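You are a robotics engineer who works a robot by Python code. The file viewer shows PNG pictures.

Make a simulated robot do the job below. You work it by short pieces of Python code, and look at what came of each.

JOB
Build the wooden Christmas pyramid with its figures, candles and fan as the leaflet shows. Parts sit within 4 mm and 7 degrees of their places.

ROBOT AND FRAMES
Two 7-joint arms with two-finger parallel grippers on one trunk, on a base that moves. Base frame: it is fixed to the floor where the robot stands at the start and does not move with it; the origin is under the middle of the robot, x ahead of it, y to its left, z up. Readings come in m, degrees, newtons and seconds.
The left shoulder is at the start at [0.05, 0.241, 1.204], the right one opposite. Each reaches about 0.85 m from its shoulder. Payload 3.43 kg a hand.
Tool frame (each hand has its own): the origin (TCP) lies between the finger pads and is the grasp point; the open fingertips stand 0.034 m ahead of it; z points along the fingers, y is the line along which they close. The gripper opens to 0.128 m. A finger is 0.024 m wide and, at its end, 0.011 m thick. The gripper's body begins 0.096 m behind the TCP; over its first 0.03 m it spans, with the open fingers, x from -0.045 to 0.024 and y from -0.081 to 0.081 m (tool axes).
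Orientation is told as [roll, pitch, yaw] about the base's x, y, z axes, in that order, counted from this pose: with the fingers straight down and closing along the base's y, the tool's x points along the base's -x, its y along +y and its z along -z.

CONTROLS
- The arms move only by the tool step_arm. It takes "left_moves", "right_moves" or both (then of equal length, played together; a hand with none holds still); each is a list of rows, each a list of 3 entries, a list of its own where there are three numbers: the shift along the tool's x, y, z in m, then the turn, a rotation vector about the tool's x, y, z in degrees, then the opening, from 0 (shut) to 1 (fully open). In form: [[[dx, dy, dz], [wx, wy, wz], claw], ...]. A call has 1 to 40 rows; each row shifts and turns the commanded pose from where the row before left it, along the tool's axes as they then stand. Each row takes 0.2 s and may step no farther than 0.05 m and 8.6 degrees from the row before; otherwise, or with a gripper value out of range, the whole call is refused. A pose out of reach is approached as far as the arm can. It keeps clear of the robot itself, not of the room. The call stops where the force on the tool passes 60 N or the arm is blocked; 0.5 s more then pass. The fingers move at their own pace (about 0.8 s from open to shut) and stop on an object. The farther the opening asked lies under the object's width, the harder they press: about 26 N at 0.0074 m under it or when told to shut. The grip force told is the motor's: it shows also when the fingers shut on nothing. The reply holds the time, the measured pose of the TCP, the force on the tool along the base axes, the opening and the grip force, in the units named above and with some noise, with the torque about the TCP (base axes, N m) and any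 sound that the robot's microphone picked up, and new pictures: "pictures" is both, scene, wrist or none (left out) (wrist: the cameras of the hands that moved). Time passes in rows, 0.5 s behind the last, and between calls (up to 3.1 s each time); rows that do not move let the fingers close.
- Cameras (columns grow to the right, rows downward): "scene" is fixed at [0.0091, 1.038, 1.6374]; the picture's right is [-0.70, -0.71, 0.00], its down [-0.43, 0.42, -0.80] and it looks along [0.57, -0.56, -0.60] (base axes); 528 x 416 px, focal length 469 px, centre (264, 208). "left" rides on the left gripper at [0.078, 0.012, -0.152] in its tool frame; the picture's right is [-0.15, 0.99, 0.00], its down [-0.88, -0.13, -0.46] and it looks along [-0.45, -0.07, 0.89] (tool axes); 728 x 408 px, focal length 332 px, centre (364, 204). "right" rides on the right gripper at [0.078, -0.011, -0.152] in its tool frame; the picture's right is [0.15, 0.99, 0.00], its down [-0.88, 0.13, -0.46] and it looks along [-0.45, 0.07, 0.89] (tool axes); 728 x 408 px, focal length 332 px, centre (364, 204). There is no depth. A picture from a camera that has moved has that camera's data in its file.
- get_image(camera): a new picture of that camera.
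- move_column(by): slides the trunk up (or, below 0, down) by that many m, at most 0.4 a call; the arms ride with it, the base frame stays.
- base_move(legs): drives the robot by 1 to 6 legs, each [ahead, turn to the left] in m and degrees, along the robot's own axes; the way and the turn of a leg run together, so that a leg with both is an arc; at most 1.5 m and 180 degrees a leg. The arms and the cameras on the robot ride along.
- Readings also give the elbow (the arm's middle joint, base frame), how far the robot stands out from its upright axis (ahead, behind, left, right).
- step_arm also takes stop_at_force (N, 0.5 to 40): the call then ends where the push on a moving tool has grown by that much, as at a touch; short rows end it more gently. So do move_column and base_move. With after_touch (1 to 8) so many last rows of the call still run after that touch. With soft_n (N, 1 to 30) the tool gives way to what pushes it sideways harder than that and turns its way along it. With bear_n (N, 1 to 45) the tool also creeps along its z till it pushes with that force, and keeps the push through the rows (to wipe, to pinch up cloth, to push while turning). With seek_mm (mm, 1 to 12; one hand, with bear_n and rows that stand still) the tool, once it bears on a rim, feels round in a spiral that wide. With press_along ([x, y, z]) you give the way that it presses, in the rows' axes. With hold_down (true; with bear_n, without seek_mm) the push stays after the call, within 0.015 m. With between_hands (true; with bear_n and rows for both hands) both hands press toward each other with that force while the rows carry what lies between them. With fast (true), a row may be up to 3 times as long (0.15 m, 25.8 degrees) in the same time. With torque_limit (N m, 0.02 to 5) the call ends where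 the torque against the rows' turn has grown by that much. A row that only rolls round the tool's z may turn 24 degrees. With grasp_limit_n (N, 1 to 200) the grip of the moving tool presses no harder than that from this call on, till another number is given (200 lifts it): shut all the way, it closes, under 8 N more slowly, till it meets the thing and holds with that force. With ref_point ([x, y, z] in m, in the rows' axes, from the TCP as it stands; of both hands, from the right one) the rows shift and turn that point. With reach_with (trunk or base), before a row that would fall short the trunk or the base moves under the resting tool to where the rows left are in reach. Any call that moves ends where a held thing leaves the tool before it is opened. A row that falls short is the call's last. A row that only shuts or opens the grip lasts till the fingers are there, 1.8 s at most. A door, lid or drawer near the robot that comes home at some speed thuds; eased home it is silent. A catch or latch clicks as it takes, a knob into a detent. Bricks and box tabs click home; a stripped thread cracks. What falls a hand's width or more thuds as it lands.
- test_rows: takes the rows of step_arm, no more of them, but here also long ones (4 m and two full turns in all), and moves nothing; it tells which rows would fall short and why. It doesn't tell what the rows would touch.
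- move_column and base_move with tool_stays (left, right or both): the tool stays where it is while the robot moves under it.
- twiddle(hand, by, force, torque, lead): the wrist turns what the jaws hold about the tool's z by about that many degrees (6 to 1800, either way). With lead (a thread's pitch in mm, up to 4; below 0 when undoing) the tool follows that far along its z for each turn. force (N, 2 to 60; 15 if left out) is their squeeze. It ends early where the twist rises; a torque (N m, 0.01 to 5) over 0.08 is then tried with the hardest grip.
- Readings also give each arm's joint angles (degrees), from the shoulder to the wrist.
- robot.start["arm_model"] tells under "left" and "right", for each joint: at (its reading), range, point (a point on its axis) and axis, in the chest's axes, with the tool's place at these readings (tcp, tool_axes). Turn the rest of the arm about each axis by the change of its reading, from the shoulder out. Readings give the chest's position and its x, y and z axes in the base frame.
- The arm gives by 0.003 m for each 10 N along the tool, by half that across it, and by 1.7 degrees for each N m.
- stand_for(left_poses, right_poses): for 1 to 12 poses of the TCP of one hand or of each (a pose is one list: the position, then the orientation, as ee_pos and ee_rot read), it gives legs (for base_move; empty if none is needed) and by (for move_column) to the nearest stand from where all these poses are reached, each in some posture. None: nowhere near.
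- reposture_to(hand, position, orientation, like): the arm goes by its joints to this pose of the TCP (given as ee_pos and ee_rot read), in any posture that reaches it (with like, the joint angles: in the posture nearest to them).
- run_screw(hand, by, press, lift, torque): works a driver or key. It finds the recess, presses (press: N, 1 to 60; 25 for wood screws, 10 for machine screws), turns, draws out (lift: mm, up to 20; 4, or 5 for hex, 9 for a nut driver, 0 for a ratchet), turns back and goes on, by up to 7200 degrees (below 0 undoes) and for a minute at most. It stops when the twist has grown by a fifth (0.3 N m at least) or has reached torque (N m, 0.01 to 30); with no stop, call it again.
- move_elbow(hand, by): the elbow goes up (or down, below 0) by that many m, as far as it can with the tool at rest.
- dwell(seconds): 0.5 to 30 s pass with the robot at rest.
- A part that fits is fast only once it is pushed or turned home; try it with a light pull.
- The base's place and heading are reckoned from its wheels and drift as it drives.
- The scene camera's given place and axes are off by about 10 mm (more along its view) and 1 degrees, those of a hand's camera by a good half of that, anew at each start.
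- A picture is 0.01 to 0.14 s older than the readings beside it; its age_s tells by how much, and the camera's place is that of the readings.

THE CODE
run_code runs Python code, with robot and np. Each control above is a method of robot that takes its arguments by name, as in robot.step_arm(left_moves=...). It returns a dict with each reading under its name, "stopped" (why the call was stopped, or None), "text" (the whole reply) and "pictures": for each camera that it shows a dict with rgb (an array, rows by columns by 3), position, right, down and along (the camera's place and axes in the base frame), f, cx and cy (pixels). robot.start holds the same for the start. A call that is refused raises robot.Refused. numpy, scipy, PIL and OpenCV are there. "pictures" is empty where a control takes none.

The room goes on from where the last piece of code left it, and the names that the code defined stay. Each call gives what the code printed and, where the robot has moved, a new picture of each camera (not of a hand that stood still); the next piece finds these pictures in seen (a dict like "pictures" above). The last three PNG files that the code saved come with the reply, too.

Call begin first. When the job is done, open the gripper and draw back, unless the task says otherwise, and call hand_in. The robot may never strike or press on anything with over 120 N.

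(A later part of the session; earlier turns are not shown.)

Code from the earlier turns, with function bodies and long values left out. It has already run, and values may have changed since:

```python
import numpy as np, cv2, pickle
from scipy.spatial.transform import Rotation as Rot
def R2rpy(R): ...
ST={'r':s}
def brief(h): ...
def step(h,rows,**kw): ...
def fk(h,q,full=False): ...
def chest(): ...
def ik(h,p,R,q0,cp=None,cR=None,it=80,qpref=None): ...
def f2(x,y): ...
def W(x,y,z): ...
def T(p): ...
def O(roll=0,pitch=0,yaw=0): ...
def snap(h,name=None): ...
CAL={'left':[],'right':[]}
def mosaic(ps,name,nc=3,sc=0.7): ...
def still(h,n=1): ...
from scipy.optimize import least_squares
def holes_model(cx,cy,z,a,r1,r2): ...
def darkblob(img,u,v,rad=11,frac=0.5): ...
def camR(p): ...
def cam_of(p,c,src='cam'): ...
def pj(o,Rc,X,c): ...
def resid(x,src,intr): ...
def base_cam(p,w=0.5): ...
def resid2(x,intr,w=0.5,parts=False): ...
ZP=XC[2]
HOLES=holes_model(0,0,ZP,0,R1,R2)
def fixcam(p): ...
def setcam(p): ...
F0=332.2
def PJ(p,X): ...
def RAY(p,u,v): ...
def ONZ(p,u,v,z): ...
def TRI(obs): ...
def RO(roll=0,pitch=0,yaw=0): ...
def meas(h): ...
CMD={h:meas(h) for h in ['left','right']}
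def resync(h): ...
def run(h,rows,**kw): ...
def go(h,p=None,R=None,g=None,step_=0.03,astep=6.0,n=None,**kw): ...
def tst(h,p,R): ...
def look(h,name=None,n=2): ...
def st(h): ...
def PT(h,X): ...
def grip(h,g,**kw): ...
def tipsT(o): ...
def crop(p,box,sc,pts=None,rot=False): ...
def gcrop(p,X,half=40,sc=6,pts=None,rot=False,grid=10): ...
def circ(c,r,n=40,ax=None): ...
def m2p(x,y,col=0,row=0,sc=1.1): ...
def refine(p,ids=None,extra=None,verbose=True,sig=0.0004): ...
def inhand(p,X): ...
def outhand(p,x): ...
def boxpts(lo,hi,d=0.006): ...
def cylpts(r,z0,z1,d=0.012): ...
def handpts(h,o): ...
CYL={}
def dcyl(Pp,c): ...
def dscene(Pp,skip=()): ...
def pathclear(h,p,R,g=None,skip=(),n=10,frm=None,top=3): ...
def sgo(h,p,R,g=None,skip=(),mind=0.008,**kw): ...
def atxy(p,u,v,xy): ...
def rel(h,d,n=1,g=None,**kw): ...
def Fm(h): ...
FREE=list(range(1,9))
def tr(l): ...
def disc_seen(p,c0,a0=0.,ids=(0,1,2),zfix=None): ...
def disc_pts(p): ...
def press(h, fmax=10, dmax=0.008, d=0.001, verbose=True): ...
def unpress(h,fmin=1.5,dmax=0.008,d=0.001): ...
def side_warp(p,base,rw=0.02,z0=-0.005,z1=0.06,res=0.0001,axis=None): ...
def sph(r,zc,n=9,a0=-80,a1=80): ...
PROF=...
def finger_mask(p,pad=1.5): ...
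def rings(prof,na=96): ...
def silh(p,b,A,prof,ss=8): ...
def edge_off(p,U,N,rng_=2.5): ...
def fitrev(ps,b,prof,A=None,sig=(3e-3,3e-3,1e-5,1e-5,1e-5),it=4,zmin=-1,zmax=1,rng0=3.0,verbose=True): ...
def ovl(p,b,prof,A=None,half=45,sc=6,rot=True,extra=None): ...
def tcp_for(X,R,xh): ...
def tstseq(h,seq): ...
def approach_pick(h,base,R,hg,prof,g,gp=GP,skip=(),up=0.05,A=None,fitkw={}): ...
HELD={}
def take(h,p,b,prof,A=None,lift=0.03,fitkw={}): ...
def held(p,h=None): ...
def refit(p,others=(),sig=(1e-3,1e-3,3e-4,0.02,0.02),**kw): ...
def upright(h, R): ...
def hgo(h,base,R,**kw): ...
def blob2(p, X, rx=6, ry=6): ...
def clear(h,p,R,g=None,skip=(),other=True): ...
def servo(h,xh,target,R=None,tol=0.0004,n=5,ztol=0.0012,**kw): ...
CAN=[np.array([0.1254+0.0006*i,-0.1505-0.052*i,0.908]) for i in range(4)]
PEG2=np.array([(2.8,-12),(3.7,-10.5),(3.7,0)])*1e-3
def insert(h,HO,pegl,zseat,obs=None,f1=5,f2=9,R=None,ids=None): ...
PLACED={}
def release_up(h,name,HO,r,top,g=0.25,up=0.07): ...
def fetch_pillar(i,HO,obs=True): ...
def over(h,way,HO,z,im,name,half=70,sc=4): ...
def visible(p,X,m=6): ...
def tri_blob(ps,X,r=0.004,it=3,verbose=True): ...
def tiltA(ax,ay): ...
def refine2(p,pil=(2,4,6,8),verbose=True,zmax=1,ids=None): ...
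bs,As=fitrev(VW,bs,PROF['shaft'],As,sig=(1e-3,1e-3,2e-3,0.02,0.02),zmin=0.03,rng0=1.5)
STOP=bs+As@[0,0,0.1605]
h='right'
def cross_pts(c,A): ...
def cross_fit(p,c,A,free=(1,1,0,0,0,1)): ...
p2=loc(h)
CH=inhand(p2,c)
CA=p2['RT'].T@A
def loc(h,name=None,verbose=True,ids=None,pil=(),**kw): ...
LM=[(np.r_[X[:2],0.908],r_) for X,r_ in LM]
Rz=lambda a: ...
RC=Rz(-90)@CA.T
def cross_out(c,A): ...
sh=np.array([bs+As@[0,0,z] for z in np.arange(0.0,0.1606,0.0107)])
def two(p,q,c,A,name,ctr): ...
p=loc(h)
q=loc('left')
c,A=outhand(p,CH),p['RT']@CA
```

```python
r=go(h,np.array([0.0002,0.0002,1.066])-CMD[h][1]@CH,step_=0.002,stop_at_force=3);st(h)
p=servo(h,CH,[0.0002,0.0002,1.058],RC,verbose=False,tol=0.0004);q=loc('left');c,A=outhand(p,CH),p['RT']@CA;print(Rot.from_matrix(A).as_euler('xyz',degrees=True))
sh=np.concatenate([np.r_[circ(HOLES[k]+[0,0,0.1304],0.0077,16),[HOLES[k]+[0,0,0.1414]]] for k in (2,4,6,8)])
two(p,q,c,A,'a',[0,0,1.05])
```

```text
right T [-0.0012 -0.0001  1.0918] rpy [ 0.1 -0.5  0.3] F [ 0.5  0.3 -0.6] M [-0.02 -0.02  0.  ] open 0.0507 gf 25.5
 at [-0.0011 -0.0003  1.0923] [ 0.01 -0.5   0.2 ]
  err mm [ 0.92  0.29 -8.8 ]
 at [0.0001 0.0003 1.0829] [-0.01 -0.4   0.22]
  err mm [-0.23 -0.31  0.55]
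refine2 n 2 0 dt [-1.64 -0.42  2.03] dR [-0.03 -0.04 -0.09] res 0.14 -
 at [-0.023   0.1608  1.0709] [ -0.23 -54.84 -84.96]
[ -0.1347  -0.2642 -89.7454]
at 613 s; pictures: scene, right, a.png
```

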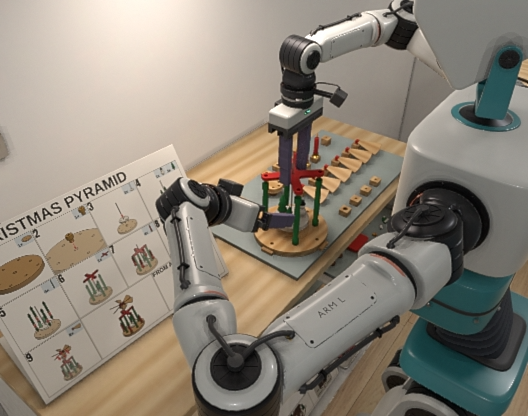

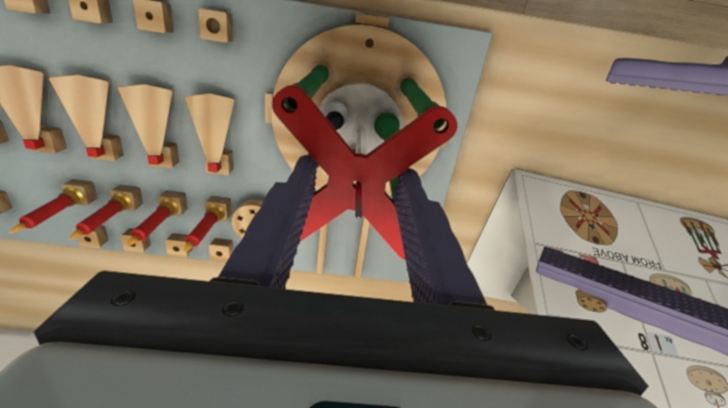

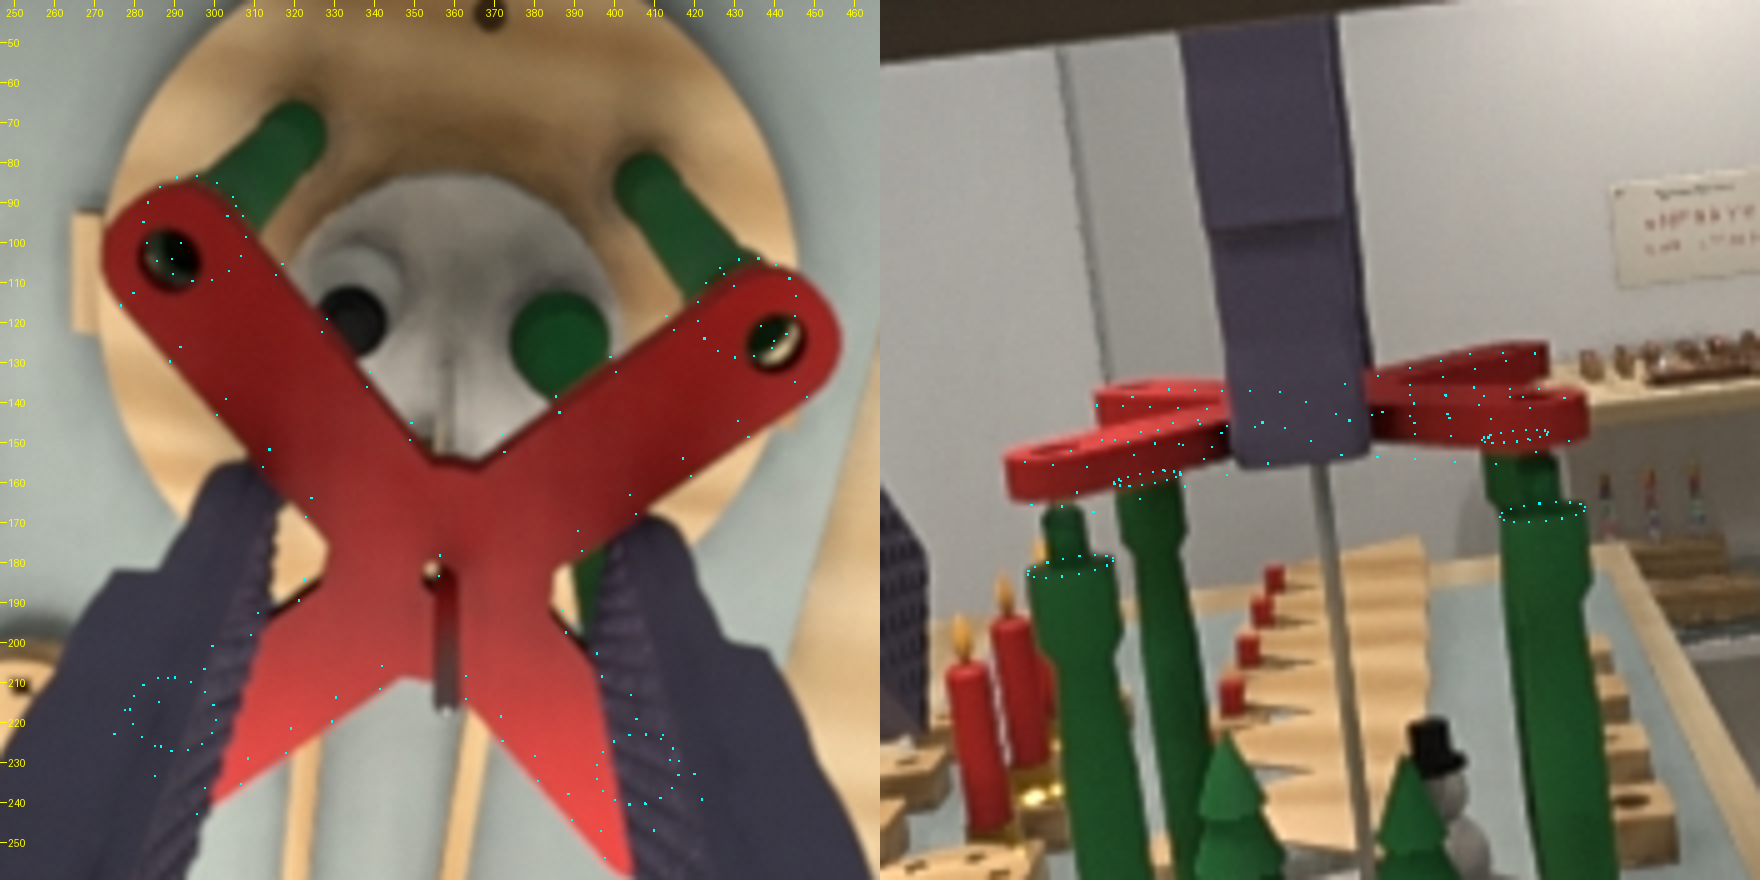

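```python
r=rel(h,[0,0,-0.0145],18,stop_at_force=5);st(h);p=loc(h);q=loc('left');c,A=outhand(p,CH),p['RT']@CA;print(c,Fm(h))
two(p,q,c,A,'b',[0,0,1.05])
```

```text
right T [0.0001 0.001  1.071 ] rpy [ 0.1 -0.3  0.2] F [ 1.3 -0.6  4.9] M [ 0.06  0.23 -0.02] open 0.0507 gf 25.7
refine2 n 3 0 dt [-0.03 -0.13 -0.26] dR [-0.01 -0.   -0.06] res 0.32 -
 at [-0.0001  0.0008  1.0707] [ 0.08 -0.29  0.21]
refine2 n 2 0 dt [-1.59 -0.47  2.07] dR [-0.04 -0.03 -0.08] res 0.14 -
 at [-0.0231  0.1607  1.0709] [ -0.22 -54.84 -84.97]
[0.0002 0.001  1.0452] [ 0.3809 -0.1578  3.8   ]
at 618 s; pictures: scene, right, b.png
```

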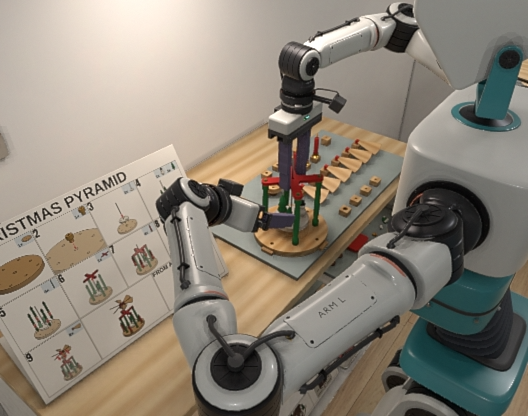

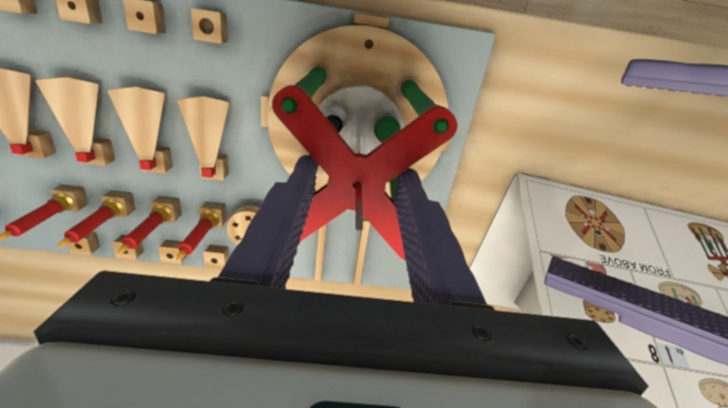

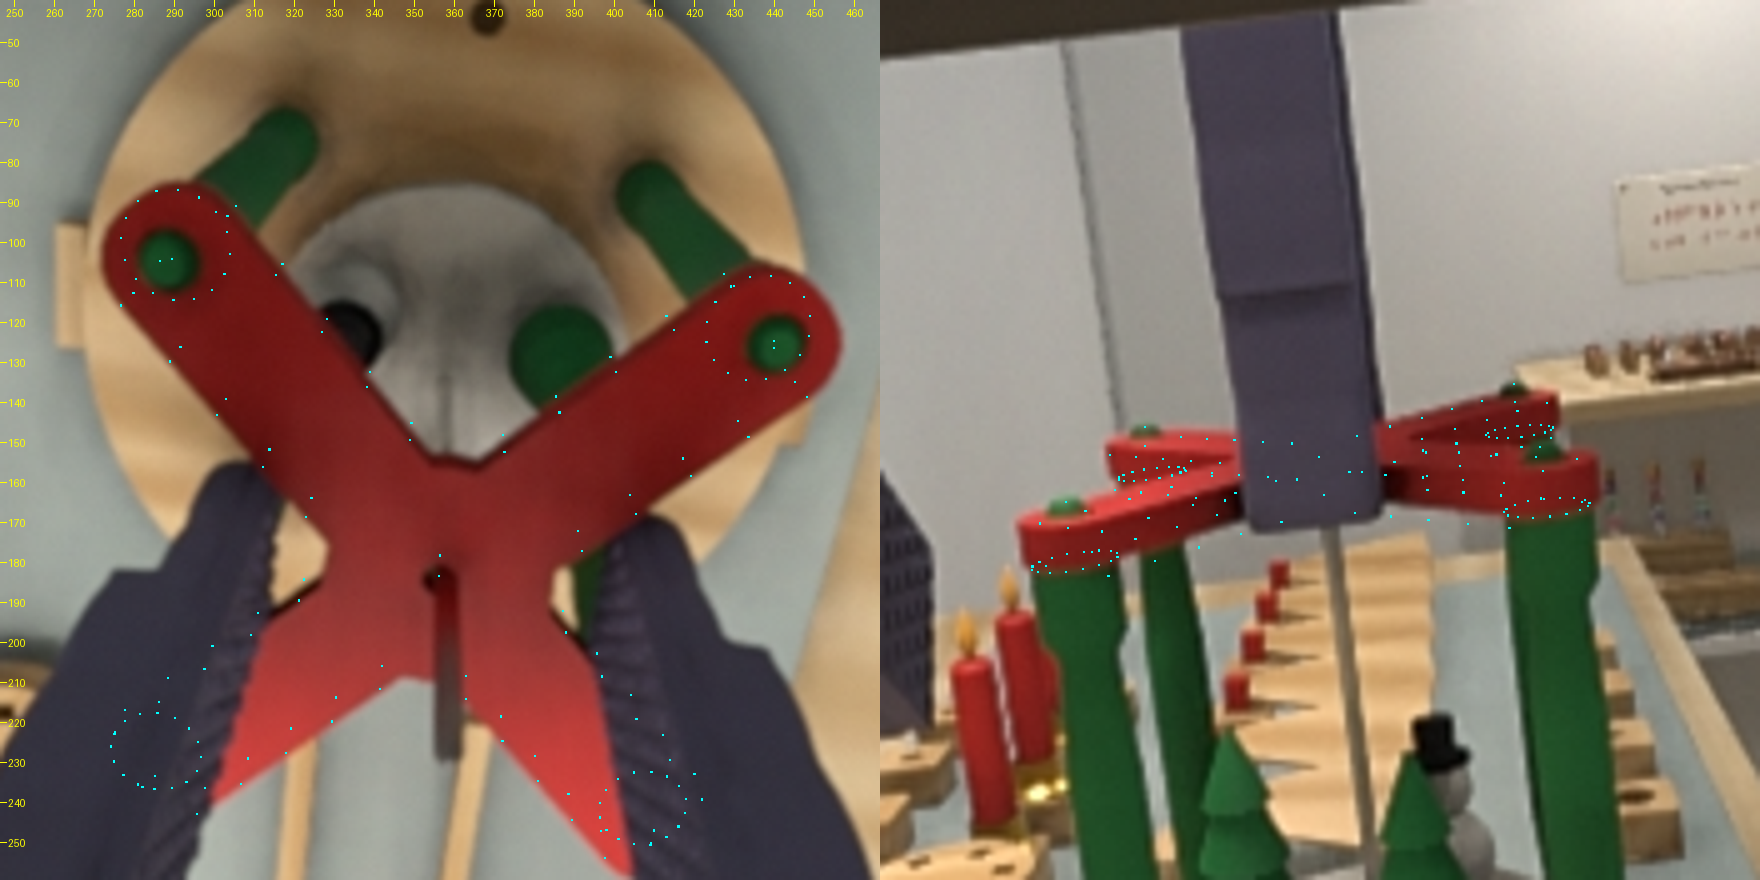

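```python
press(h,12,0.007);unpress(h);grip(h,0.43);grip(h,0.52);rel(h,[0,0,0.085],9);p=loc(h);q=loc('left')
for k,(x_,y_) in enumerate([(1,1),(-1,1),(-1,-1),(1,-1)]):
    for j,r_ in enumerate((0.0427,0.032,0.021,0.01)): CYL['x%d%d'%(k,j)]=(x_*r_,y_*r_,0.0115,1.037,1.047)
CYL['shaft']=(0,0.001,0.004,0.9,1.10)
c,A=cross_fit(p,np.array([0,0,1.0464]),np.eye(3),free=(1,1,1,0.5,0.5,1))
PROF['plate']=np.array([(90,-17),(90,0)])*1e-3
for rr in (0.089,0.0895,0.090,0.0905):
    pr=np.array([(rr,-0.017),(rr,0)]);o=[]
    for x in (CAL['left'][1],CAL['left'][3],CAL['right'][1],CAL['right'][4]):
        x.setdefault('open',0.1278);L,U,N=silh(x,HOLES[0],np.eye(3),pr,ss=4);off,ok=edge_off(x,U,N,2);ok&=L[:,2]>-0.001;o.append(np.median(off[ok]).round(2))
    print(rr,o)
mosaic([gcrop(p,[0,0,1.0],100,4,PJ(p,cross_pts(c,A)),rot=True),gcrop(q,[0,0,1.0],100,4,None,rot=True)],'a',2,1)
```

```text
1 [-0.3  0.1  4.4] [0.0003 0.0007 1.071 ]
   2 [ 0.7 -0.5  6.3] [0.0001 0.0009 1.0709]
   3 [-0.1  1.4  7.9] [0.0003 0.0007 1.0709]
   4 [ 0.5  0.9 10.4] [0.0003 0.0008 1.0708]
   5 [ 0.2  0.2 12.5] [0.0003 0.0008 1.0708]
  unpressed [ 0.2 -0.4  0. ]
refine2 n 6 0 dt [-0.02 -0.13  0.87] dR [-0.01  0.   -0.02] res 0.34 -
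 at [-0.0001 -0.0001  1.1562] [ 0.07 -0.52  0.15]
refine2 n 2 0 dt [-1.68 -0.26  2.2 ] dR [-0.03 -0.04 -0.08] res 0.15 -
 at [-0.023   0.161   1.0711] [ -0.22 -54.83 -84.96]
cross [ 0.0006 -0.0001  1.0457] [ 1.15 -0.15  0.23] [0, 1, 2, 3] 0.5
0.089 [np.float64(-0.58), np.float64(-0.69), np.float64(-0.49), np.float64(-0.54)]
0.0895 [np.float64(-1.15), np.float64(-1.22), np.float64(-1.17), np.float64(-1.18)]
0.09 [np.float64(-1.5), np.float64(-1.48), np.float64(-1.47), np.float64(-1.47)]
0.0905 [np.float64(-1.77), np.float64(-1.58), np.float64(-1.69), np.float64(-1.77)]
at 632 s; pictures: scene, right, a.png
```

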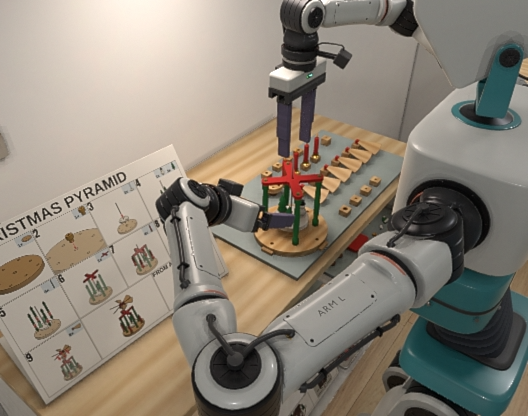

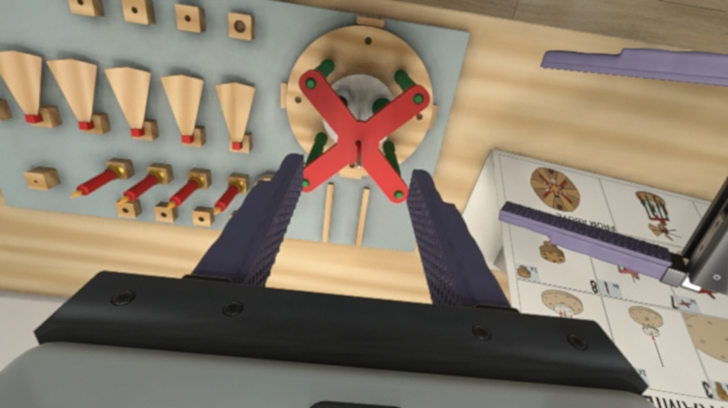

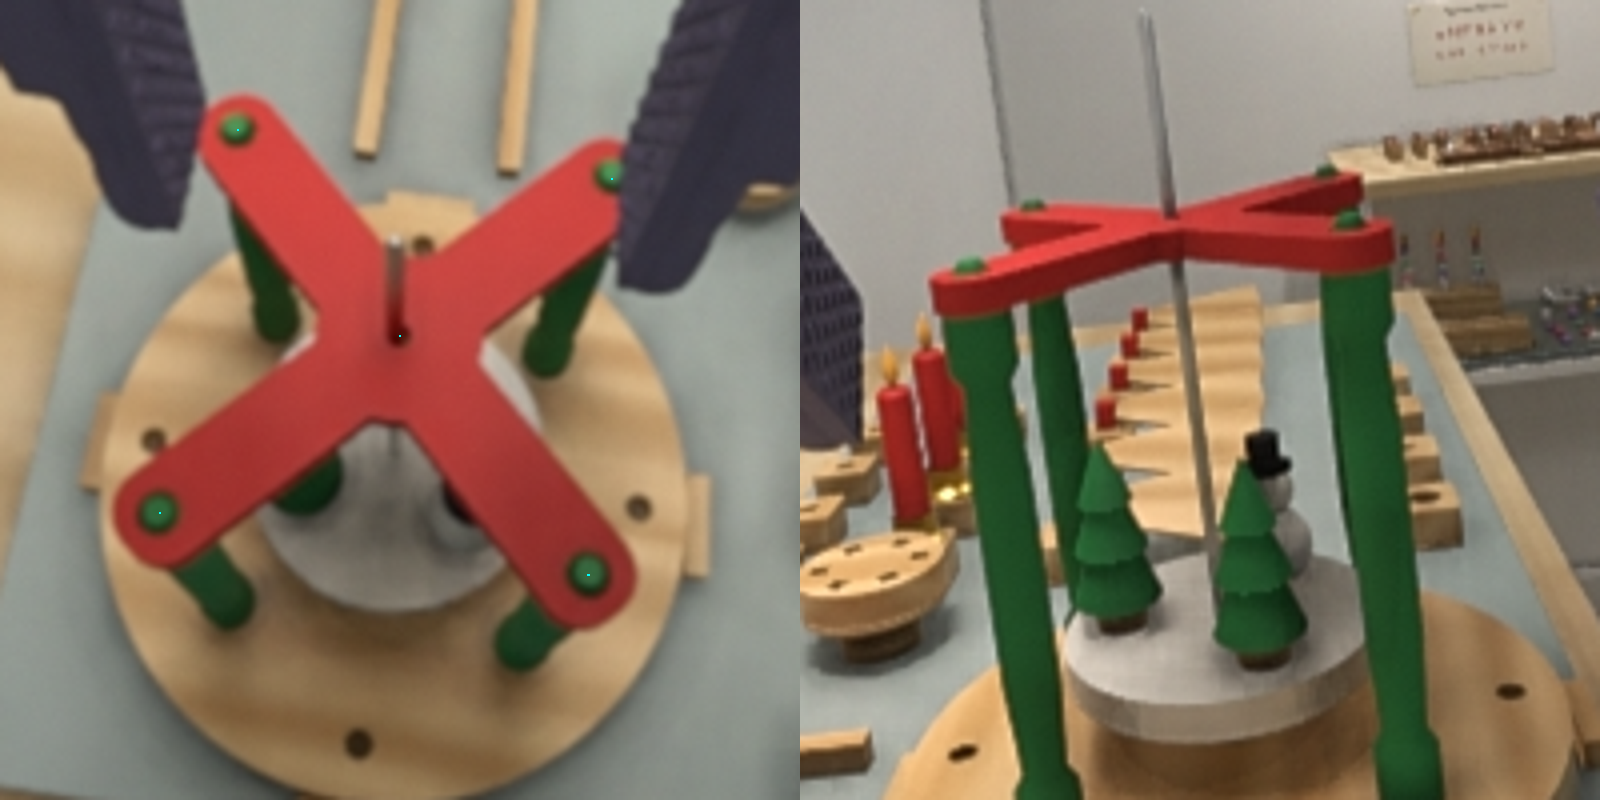

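```python
RIMA=np.array([a for a in np.arange(0,360,2.) if 12<a%90<78]);RIM=np.stack([0.0885*np.cos(np.radians(RIMA)),0.0885*np.sin(np.radians(RIMA)),ZP+0*RIMA],1)
def rim_edges(p,rng_):
    U=PJ(p,RIM);Tn=PJ(p,RIM@Rz(0.2).T)-U;N=np.stack([Tn[:,1],-Tn[:,0]],1);N/=np.linalg.norm(N,axis=1,keepdims=True)
    N*=np.sign(((PJ(p,RIM*[1.01,1.01,1])-U)*N).sum(1))[:,None]
    off,ok=edge_off(p,U,N,rng_)
    ui=np.round(U-N*3).astype(int).clip([0,0],[727,407]);c=p['rgb'][ui[:,1],ui[:,0]].astype(float)+1;ok&=(c[:,0]>c[:,1]*1.08)&(c[:,0]<c[:,1]*1.6)&(c[:,1]>c[:,2]*1.15)&(c[:,0]>70)
    ui=np.round(U+N*3).astype(int).clip([0,0],[727,407]);c=p['rgb'][ui[:,1],ui[:,0]].astype(float)+1;ok&=(c[:,0]<c[:,1]*1.6)&(c[:,1]<c[:,0]*1.25)
    ok&=((RIM-p['o'])@p['Rc'][:,2])>0.05
    return RIM[ok],U[ok]+off[ok,None]*N[ok],N[ok]
def refine3(p,verbose=True,ids=None,**kw):
    X=[];U=[]
    for Xk,r_ in [(HOLES[k],0.0038) for k in (FREE if ids is None else ids)]+LM:
        if not visible(p,Xk,4): continue
        uv=PJ(p,Xk);rp=r_*F0/np.linalg.norm(Xk-p['o']);b=darkblob(p['rgb'],*uv,rad=int(rp*1.3+3.5))
        if b is None: continue
        ar=cv2.contourArea(PJ(p,circ(Xk,r_)).astype(np.float32))
        if np.hypot(b[0]-uv[0],b[1]-uv[1])<3.5 and 0.75<b[2]/ar<1.35: X.append(Xk);U.append(b[:2])
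    X=np.array(X).reshape(-1,3);U=np.array(U).reshape(-1,2);wt=np.where(np.linalg.norm(X[:,:2],axis=1)<0.09,0.15,0.35)[:,None]
    if 'tT0' not in p: p['tT0'],p['RT0']=p['tT'].copy(),p['RT'].copy()
    x=np.r_[p['tT']-p['tT0'],Rot.from_matrix(p['RT']@p['RT0'].T).as_rotvec(),0]
    for it in range(3):
        EX,EU,EN=rim_edges(p,3 if it==0 else 1.5)
        def res(x):
            p['tT']=p['tT0']+x[:3];p['RT']=Rot.from_rotvec(x[3:6]).as_matrix()@p['RT0'];setcam(p)
            return np.r_[((PJ(p,X)-U)/wt).ravel(),(((PJ(p,EX)-EU)*EN).sum(1)+x[6])/0.45,x[:3]/0.0007,x[3:6]/np.radians(0.07),x[6]/0.12]
        f=least_squares(res,x,loss='soft_l1',f_scale=0.8,x_scale=np.r_[[1e-3]*6,0.3]);x=f.x;e=res(x)
    if verbose: print('refine3 n',len(X),len(EX),'dt',(x[:3]*1e3).round(2),'dR',np.degrees(x[3:6]).round(2),'res',np.abs(PJ(p,X)-U).max().round(2) if len(X) else '-',np.median(np.abs(e[2*len(X):-7])*0.45).round(2) if len(EX) else '-')
    return len(X)+(len(EX)>25)
def loc(h,name=None,verbose=True,ids=None,**kw):
    p=look(h,name);n=refine3(p,verbose=verbose,ids=ids)
    if n>=1: CMD[h]=(p['tT'].copy(),p['RT'].copy())
    print(' at',p['tT'],R2rpy(p['RT']).round(2));return p
# check: rim only against the holes, on old pictures
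import copy
for x in (CAL['right'][2],CAL['right'][4],CAL['left'][6],PLACED['P8']):
    y=dict(x);y.pop('tT0',None);y.setdefault('open',0.1278);o0=x['o'].copy();fixcam(y);LM0=LM;LM=[];refine3(y,ids=[]);LM=LM0;print(((y['o']-o0)*1e3).round(2),(PJ(y,HOLES[5])-PJ(x,HOLES[5])).round(2))
GPC=np.array([0,0,0.025])
for k,yaw in [(1,180),(7,90),(3,-78),(5,0)]:
    R=RO(0,0,yaw);t_=tcp_for(HOLES[k]+[0,0,0.052],R,GPC);print(k,t_,[(a,round(float(b_),4)) for a,b_ in sorted(clear('right',t_,R,0.22).items(),key=lambda kv:kv[1])[:4]],tstseq('right',[(t_+[0,0,0.17],R),(t_,R)]))
```

```text
refine3 n 0 117 dt [-0.12 -0.06 -0.34] dR [-0.01  0.01 -0.  ] res - 0.05
[-0.32 -0.07 -0.25] [0.06 0.06]
refine3 n 0 128 dt [-0.18 -0.18 -0.06] dR [0.01 0.01 0.  ] res - 0.05
[ 0.13  0.42 -0.06] [ 0.1  -0.17]
refine3 n 0 111 dt [-0.19 -0.41 -0.09] dR [-0.01  0.01 -0.  ] res - 0.05
[ 0.02 -0.05  0.12] [-0.03  0.09]
refine3 n 0 95 dt [ 0.56 -0.1  -0.2 ] dR [-0.01 -0.02 -0.  ] res - 0.05
[ 0.28 -0.09 -0.45] [ 0.21 -0.11]
1 [0.0744 0.     0.985 ] [('x30', 0.0108), ('x00', 0.0108), ('P2', 0.0134), ('P8', 0.0134)] every row is in reach
7 [-0.     -0.0744  0.985 ] [('x20', 0.0108), ('x30', 0.0108), ('P6', 0.0134), ('P8', 0.0134)] every row is in reach
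3 [0.     0.0744 0.985 ] [('x10', 0.0076), ('P4', 0.0101), ('x11', 0.0127), ('x00', 0.0165)] every row is in reach
5 [-0.0744  0.      0.985 ] [('x10', 0.0108), ('x20', 0.0108), ('P6', 0.0134), ('P4', 0.0134)] every row is in reach
at 632 s; pictures: scene
```

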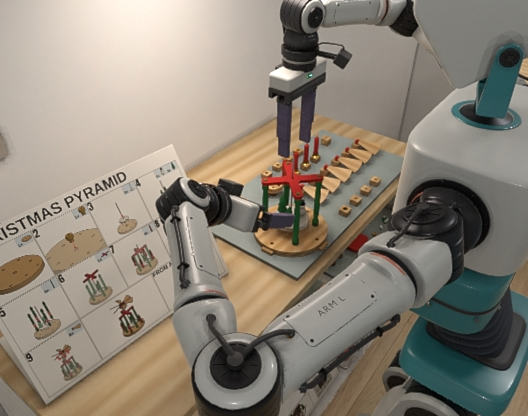

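```python
def fetch_candle(i,yaw):
    h='right';R=RO(0,0,yaw)
    sgo(h,[CAN[i][0],CAN[i][1],1.10],R,g=0.22)
    p,b=approach_pick(h,CAN[i],R,0.052,PROF['can'],0.22,gp=GPC,skip=['can%d'%i],up=0.045)
    im=[ovl(p,b,PROF['can'],half=60,sc=5)]
    p1,p2=take(h,p,b,PROF['can'],lift=0.035);del CYL['can%d'%i]
    assert 0.011<ST['r'][h+'_opening']<0.0145
    HELD[h]['prof']=np.r_[PEG2,PROF['can']]
    b,A=refit(p2,sig=(1.5e-3,1.5e-3,3e-4,0.012,0.012))
    im.append(ovl(p2,b,HELD[h]['prof'],A,60,5))
    hgo(h,[b[0],b[1],1.015],upright(h,R),step_=0.02)
    return im
h='right'
sgo(h,[0.08,-0.10,1.16],[0,0,45],g=0.22)
sgo('left',[-0.01,0.17,1.0],[0,-54,-82],g=1.0)
im=fetch_candle(0,90);HO=HOLES[1]
hgo(h,[0.125,-0.02,1.015],upright(h,RO(0,0,180)))
p,q=over(h,[[0.11,0,0.96]],HO,0.945,im,'a',60,5)
```

```text
at [ 0.1272 -0.1525  1.0282] [ 0.08  0.05 89.85]
fit [ 0.1251 -0.1505  0.908 ] tilt [ 0. -0.] n [83] med 0.18 grow [-0.06]
 at [ 0.1237 -0.1496  0.9889] [ 0.1  -0.   89.83]
fit [ 0.1249 -0.1505  0.908 ] tilt [-0. -0.] n [87] med 0.19 grow [-0.06]
  err in hand [ 0.89 -1.21  3.94]
 at [ 0.125  -0.1509  0.9855] [ 0.12  0.01 89.85]
fit [ 0.1253 -0.1506  0.908 ] tilt [ 0. -0.] n [91] med 0.16 grow [0.]
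  err in hand [-0.37 -0.31  0.55]
right T [ 0.1247 -0.1501  0.9854] rpy [ 0.1 -0.1 89.7] F [ 0.6  0.3 -0.8] M [-0.02 -0.02  0.02] open 0.0128 gf 25.2
right T [ 0.1252 -0.1494  1.0193] rpy [ 0.1 -0.1 89.7] F [-0.3  0.1 -0.2] M [-0.03  0.03  0.01] open 0.0128 gf 25.5
 at [ 0.1247 -0.1506  1.0197] [ 0.12 -0.03 89.79]
fit [ 0.1246 -0.1503  0.9421] tilt [-0.21  0.3 ] n [70] med 0.11 grow [-0.44]
  shift [-0.41 -0.1  -0.01]
refine3 n 5 70 dt [ 0.43 -0.14 -0.38] dR [-0.05 -0.01 -0.  ] res 0.41 0.08
 at [0.074  0.0011 1.023 ] [   0.12   -0.2  -179.84]
refine3 n 3 94 dt [-1.43 -0.42  0.84] dR [-0.05 -0.05 -0.03] res 0.06 0.07
 at [-0.0108  0.1697  0.999 ] [  0.18 -53.96 -82.07]
at 655 s; pictures: scene, right, left, a.png
```

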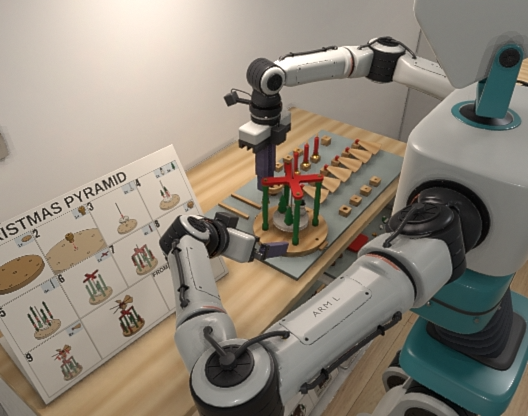

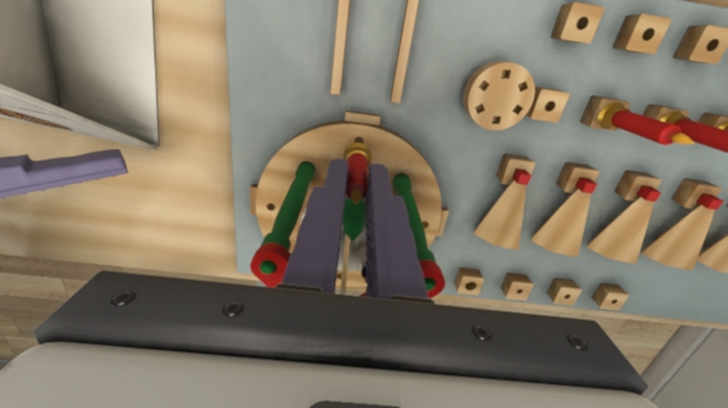

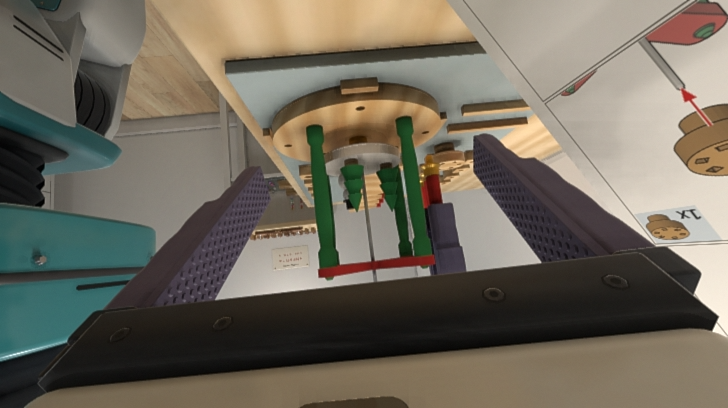

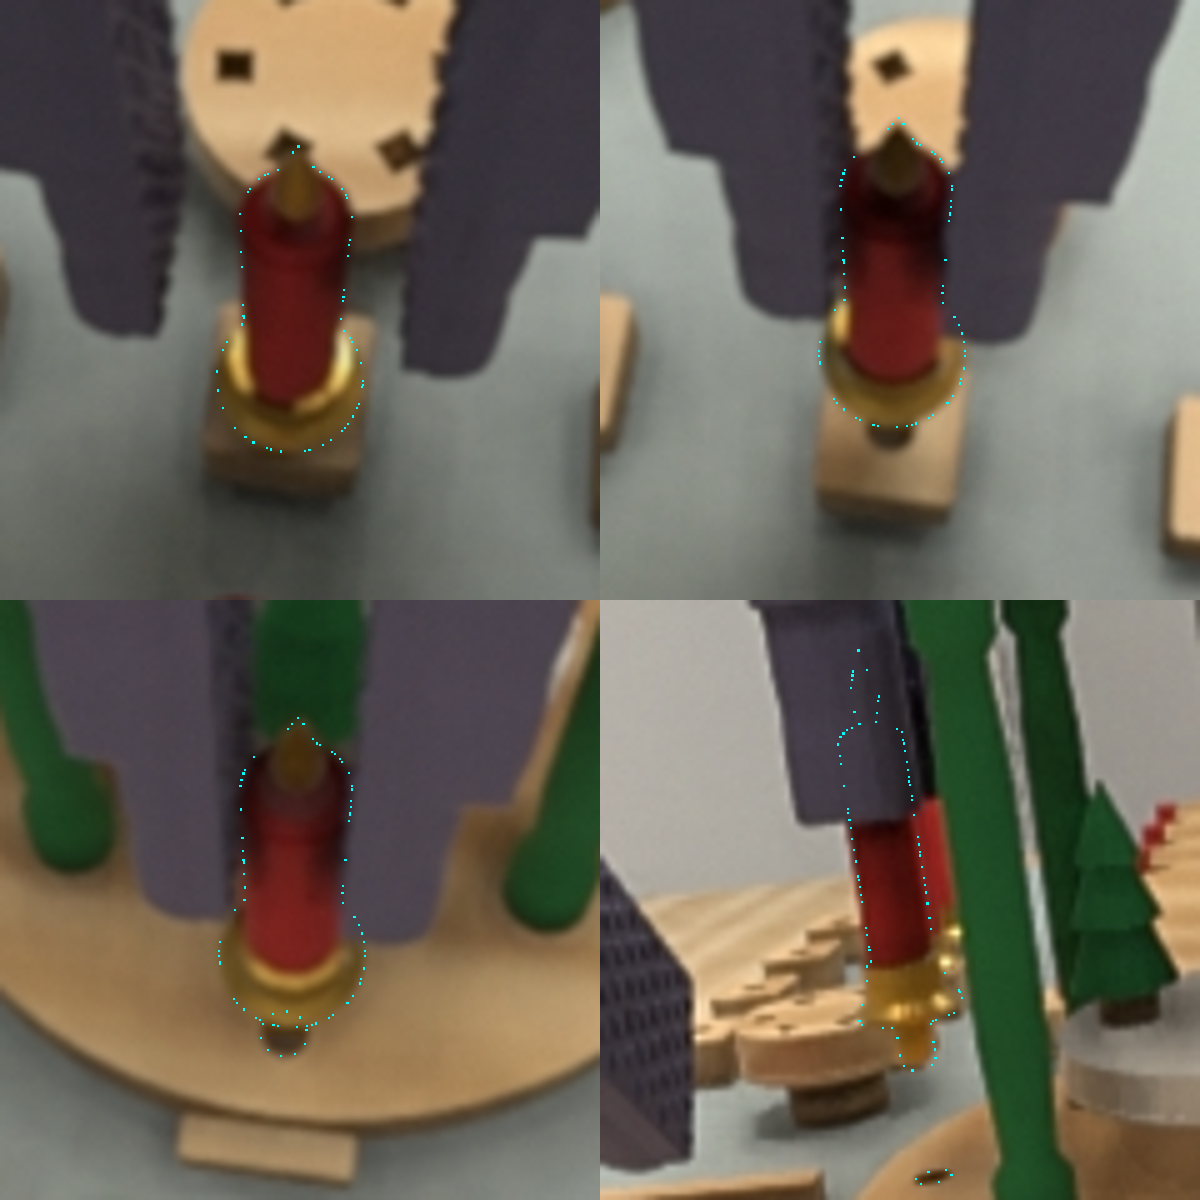

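```python
FREE.remove(1)
p,ok=insert(h,HO,0.012,ZP);b,A=held(p);q=loc('left')
mosaic([gcrop(q,HO+[0,0,0.02],40,8,PJ(q,circ(HO,0.011,16)),rot=True)],'b',1,1)
if ok:
    p=release_up(h,'C1',HO,0.011,0.987,g=0.21,up=0.06)
    sgo(h,[0.11,-0.01,1.10],RO(0,0,180));sgo(h,[0.12,-0.15,1.11],RO(0,0,90))
    im=fetch_candle(1,90);HO=HOLES[7]
    p,q=over(h,[[0.0,-0.125,1.015],[0,-0.11,0.96]],HO,0.945,im,'a',60,5)
```

```text
at [0.074  0.0011 1.023 ] [   0.12   -0.19 -179.84]
  err mm [  0.92  -0.99 -22.47]
 at [ 0.0751 -0.0004  1.0005] [   0.1    -0.25 -179.86]
  err mm [-0.09  0.45  0.05]
 at [0.0745 0.0004 1.0017] [   0.11   -0.24 -179.89]
  err mm [ 0.44 -0.29 -1.17]
 at [ 0.075  -0.0003  1.0006] [   0.13   -0.22 -179.9 ]
  err mm [-0.11  0.47 -0.05]
 at [0.0746 0.0004 0.9995] [   0.13   -0.22 -179.82]
  err mm [ 0.33 -0.33  1.05]
right T [ 0.0745 -0.0001  0.9854] rpy [   0.1   -0.3 -179.9] F [ 0.3  0.3 -0.4] M [0.   0.01 0.02] open 0.0128 gf 26.0
 at [0.0744 0.0001 0.9856] [   0.11   -0.28 -179.88]
base [0.0737 0.     0.908 ]
   1 [-0.2 -0.9  2.1] [0.0744 0.0004 0.9853]
   2 [ 0.3 -0.3  4.3] [0.0744 0.0003 0.9853]
   3 [ 0.2 -0.4  6.7] [0.0743 0.0004 0.9853]
   4 [-0.4 -0.9  8.5] [0.0743 0.0004 0.9852]
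   5 [-0.  -1.4 10.9] [0.0743 0.0005 0.9852]
 at [0.0741 0.0007 0.9855] [   0.12   -0.11 -179.87]
base [0.0737 0.0005 0.9079] [-0.219  -0.2034]
refine3 n 2 87 dt [-1.53 -0.7   1.24] dR [-0.05 -0.02 -0.05] res 0.07 0.07
 at [-0.0114  0.1696  0.9995] [  0.29 -53.92 -82.17]
  unpressed [2.1 0.8 1.4]
 at [ 0.0747 -0.0001  1.0455] [   0.33   -0.4  -179.86]
 at [ 0.1265 -0.2023  1.0306] [-0.08 -0.18 90.19]
fit [ 0.1251 -0.2027  0.908 ] tilt [0. 0.] n [89] med 0.18 grow [-0.09]
 at [ 0.126  -0.2035  0.9899] [-0.2   0.1  89.87]
fit [ 0.1259 -0.2029  0.908 ] tilt [0. 0.] n [93] med 0.15 grow [-0.04]
  err in hand [-0.67  0.18  4.86]
 at [ 0.1245 -0.202   0.9833] [-0.19  0.1  89.84]
fit [ 0.125  -0.2026  0.908 ] tilt [-0. -0.] n [87] med 0.09 grow [-0.14]
  err in hand [ 0.57 -0.45 -1.65]
 at [ 0.1255 -0.2024  0.9841] [-0.25  0.12 89.84]
fit [ 0.1251 -0.2027  0.908 ] tilt [-0. -0.] n [78] med 0.11 grow [-0.07]
  err in hand [ 0.22  0.42 -0.85]
 at [ 0.1261 -0.2028  0.9857] [-0.22  0.13 89.89]
fit [ 0.1257 -0.2028  0.908 ] tilt [-0.  0.] n [85] med 0.12 grow [-0.04]
  err in hand [-0.02  0.45  0.68]
right T [ 0.1241 -0.2023  0.9847] rpy [-0.2  0.1 89.8] F [0.3 0.3 0.2] M [-0.   -0.02  0.03] open 0.0124 gf 26.3
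right T [ 0.124  -0.2021  1.0202] rpy [-0.2  0.1 89.8] F [ 0.2 -0.1 -0.4] M [0.   0.02 0.01] open 0.0124 gf 26.2
 at [ 0.1251 -0.2029  1.0202] [-0.23  0.12 89.86]
fit [ 0.1248 -0.2029  0.9425] tilt [ 0.05 -0.15] n [67] med 0.12 grow [-0.33]
  shift [ 0.04  0.05 -0.02]
refine3 n 1 67 dt [-0.43 -1.3  -0.6 ] dR [-0.01  0.01  0.01] res 0.2 0.09
 at [-0.0002 -0.0736  1.0223] [-0.17  0.11 89.79]
refine3 n 2 89 dt [-1.69 -0.56  0.84] dR [-0.03 -0.05 -0.04] res 0.09 0.06
 at [-0.0109  0.1696  0.9992] [  0.21 -53.92 -82.08]
at 700 s; pictures: scene, right, b.png, a.png
```

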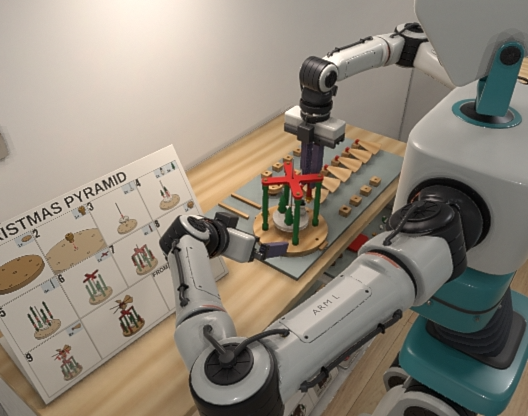

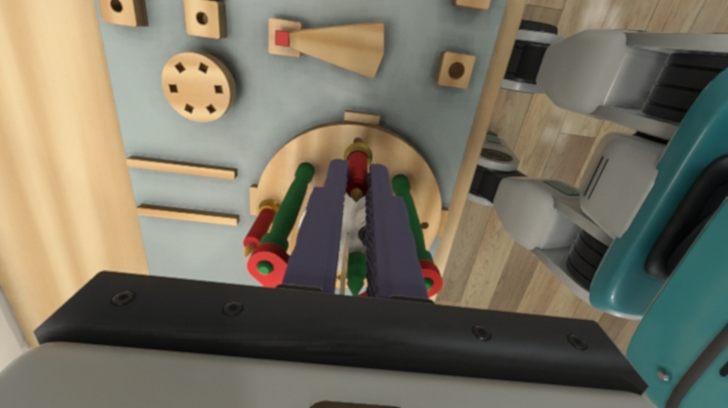

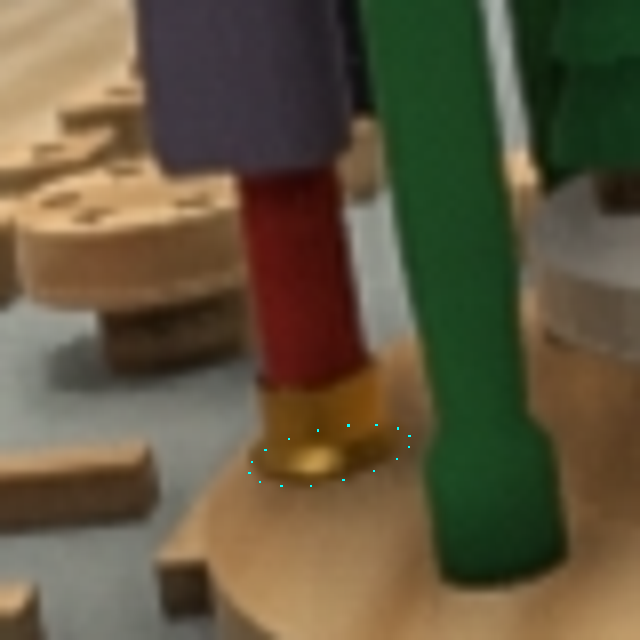

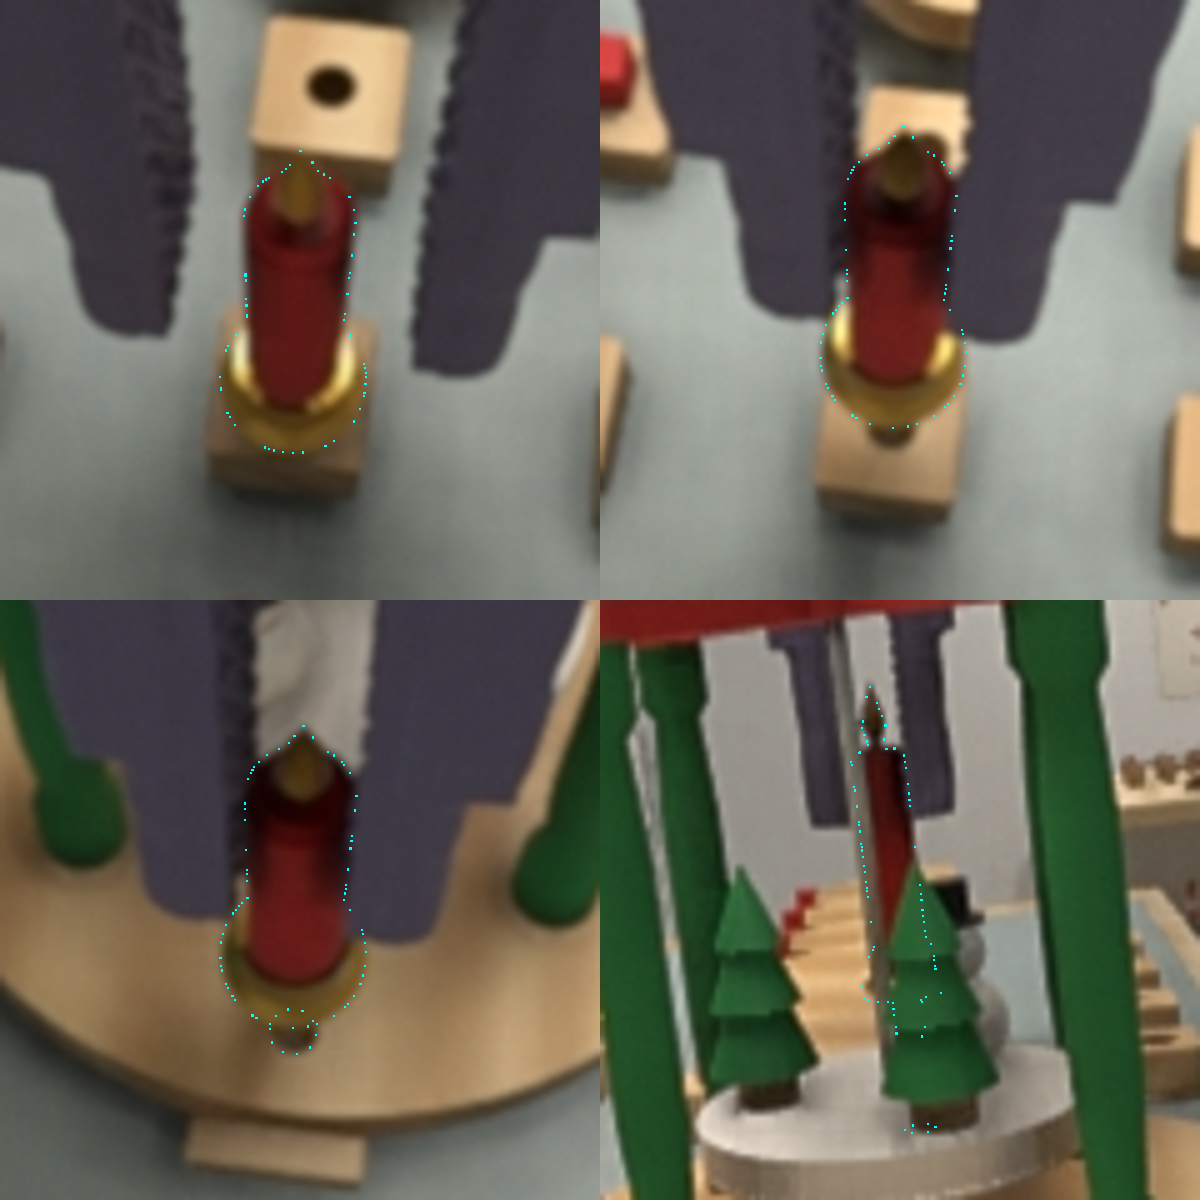

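```python
FREE.remove(7)
p,ok=insert(h,HO,0.012,ZP);b,A=held(p)
if ok:
    p=release_up(h,'C7',HO,0.011,0.987,g=0.21,up=0.06)
    sgo(h,[0.0,-0.12,1.10],RO(0,0,90));sgo(h,[0.11,-0.24,1.11],RO(0,0,30))
    sgo('left',[-0.03,0.215,1.01],[0,-54,-88])
    im=fetch_candle(2,0);HO=HOLES[3]
    hgo(h,[-0.03,-0.17,1.02],upright(h,RO(0,0,0)));hgo(h,[-0.10,-0.08,1.08],upright(h,RO(0,0,-10)));hgo(h,[-0.09,0.06,1.085],upright(h,RO(0,0,-45)));hgo(h,[-0.01,0.105,1.07],upright(h,RO(0,0,-80)))
    p,q=over(h,[[0,0.10,0.97]],HO,0.945,im,'a',60,5);print(ST['r']['right_joint angles'],ST['r']['right_elbow'])
```

```text
at [-0.0006 -0.0732  1.0224] [-0.23  0.11 89.79]
  err mm [  0.89  -1.24 -21.74]
 at [ 0.0007 -0.0744  1.0012] [-0.18  0.13 89.84]
  err mm [-0.34  0.01 -0.56]
STOPPED: stopped in row 9 (right hand): the force on the tool changed by as much as was asked; the commanded pose now lies on the row's line, as far along as the tool got
right T [ 0.0008 -0.0745  0.9973] rpy [-0.2  0.2 89.7] F [ 0.3 -0.9  0. ] M [-0.01 -0.03  0.02] open 0.0124 gf 26.1
 at [ 0.001  -0.0751  0.996 ] [-0.17  0.17 89.85]
base [ 0.0006 -0.0751  0.9183]
NOT IN
at 705 s; pictures: scene, right
```

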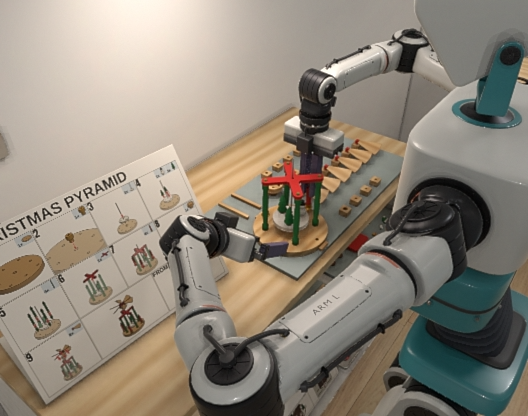

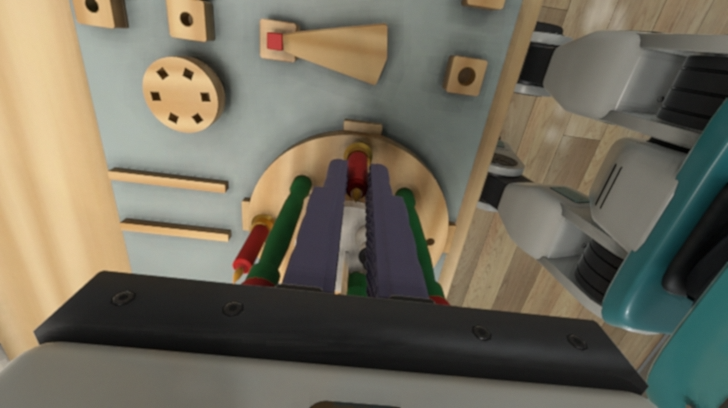

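```python
rel(h,[-0.0004,0.0005,0.003],2);p=loc(h);b,A=refit(p,sig=(1e-3,1e-3,3e-4,0.012,0.012))
im=[ovl(p,b,HELD[h]['prof'],A,60,5)]
p,ok=insert(h,HO,0.012,ZP);b,A=held(p)
mosaic(im+[ovl(p,b,HELD[h]['prof'],A,60,5)],'a',2,1)
```

```text
refine3 n 1 66 dt [-0.05 -1.92 -0.84] dR [-0.   -0.    0.01] res 0.24 0.1
 at [ 0.0002 -0.0754  0.9984] [-0.2   0.12 89.78]
fit [ 0.     -0.0756  0.9207] tilt [-0.05  0.42] n [66] med 0.11 grow [-0.25]
  shift [ 0.13 -0.2  -0.02]
 at [ 0.0002 -0.0754  0.9983] [-0.2   0.12 89.82]
  err mm [0.02 1.31 2.35]
 at [ 0.0005 -0.074   1.0004] [-0.16  0.12 89.83]
  err mm [-0.26 -0.14  0.28]
right T [ 0.0003 -0.0723  0.9855] rpy [-0.2  0.1 89.7] F [0.3 0.1 0. ] M [ 0.03 -0.02 -0.01] open 0.0124 gf 25.8
 at [ 0.0001 -0.0737  0.9851] [-0.2   0.16 89.83]
base [-0.0001 -0.0739  0.9074]
   1 [-0.  -0.7  2.2] [ 0.0004 -0.0722  0.9853]
   2 [0.3 0.2 2.8] [ 0.0003 -0.0722  0.9853]
   3 [ 0.5 -0.8  5.6] [ 0.0004 -0.0722  0.9853]
   4 [-0.1 -0.6  7.2] [ 0.0004 -0.0722  0.9853]
   5 [0.1 0.6 7.8] [ 0.0004 -0.0723  0.9853]
   6 [-1.  -0.8 10.7] [ 0.0004 -0.0721  0.9853]
 at [ 0.0001 -0.0735  0.9848] [-0.28  0.23 89.78]
base [-0.     -0.0738  0.9071] [-0.1332  0.5383]
at 718 s; pictures: scene, right, a.png
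```

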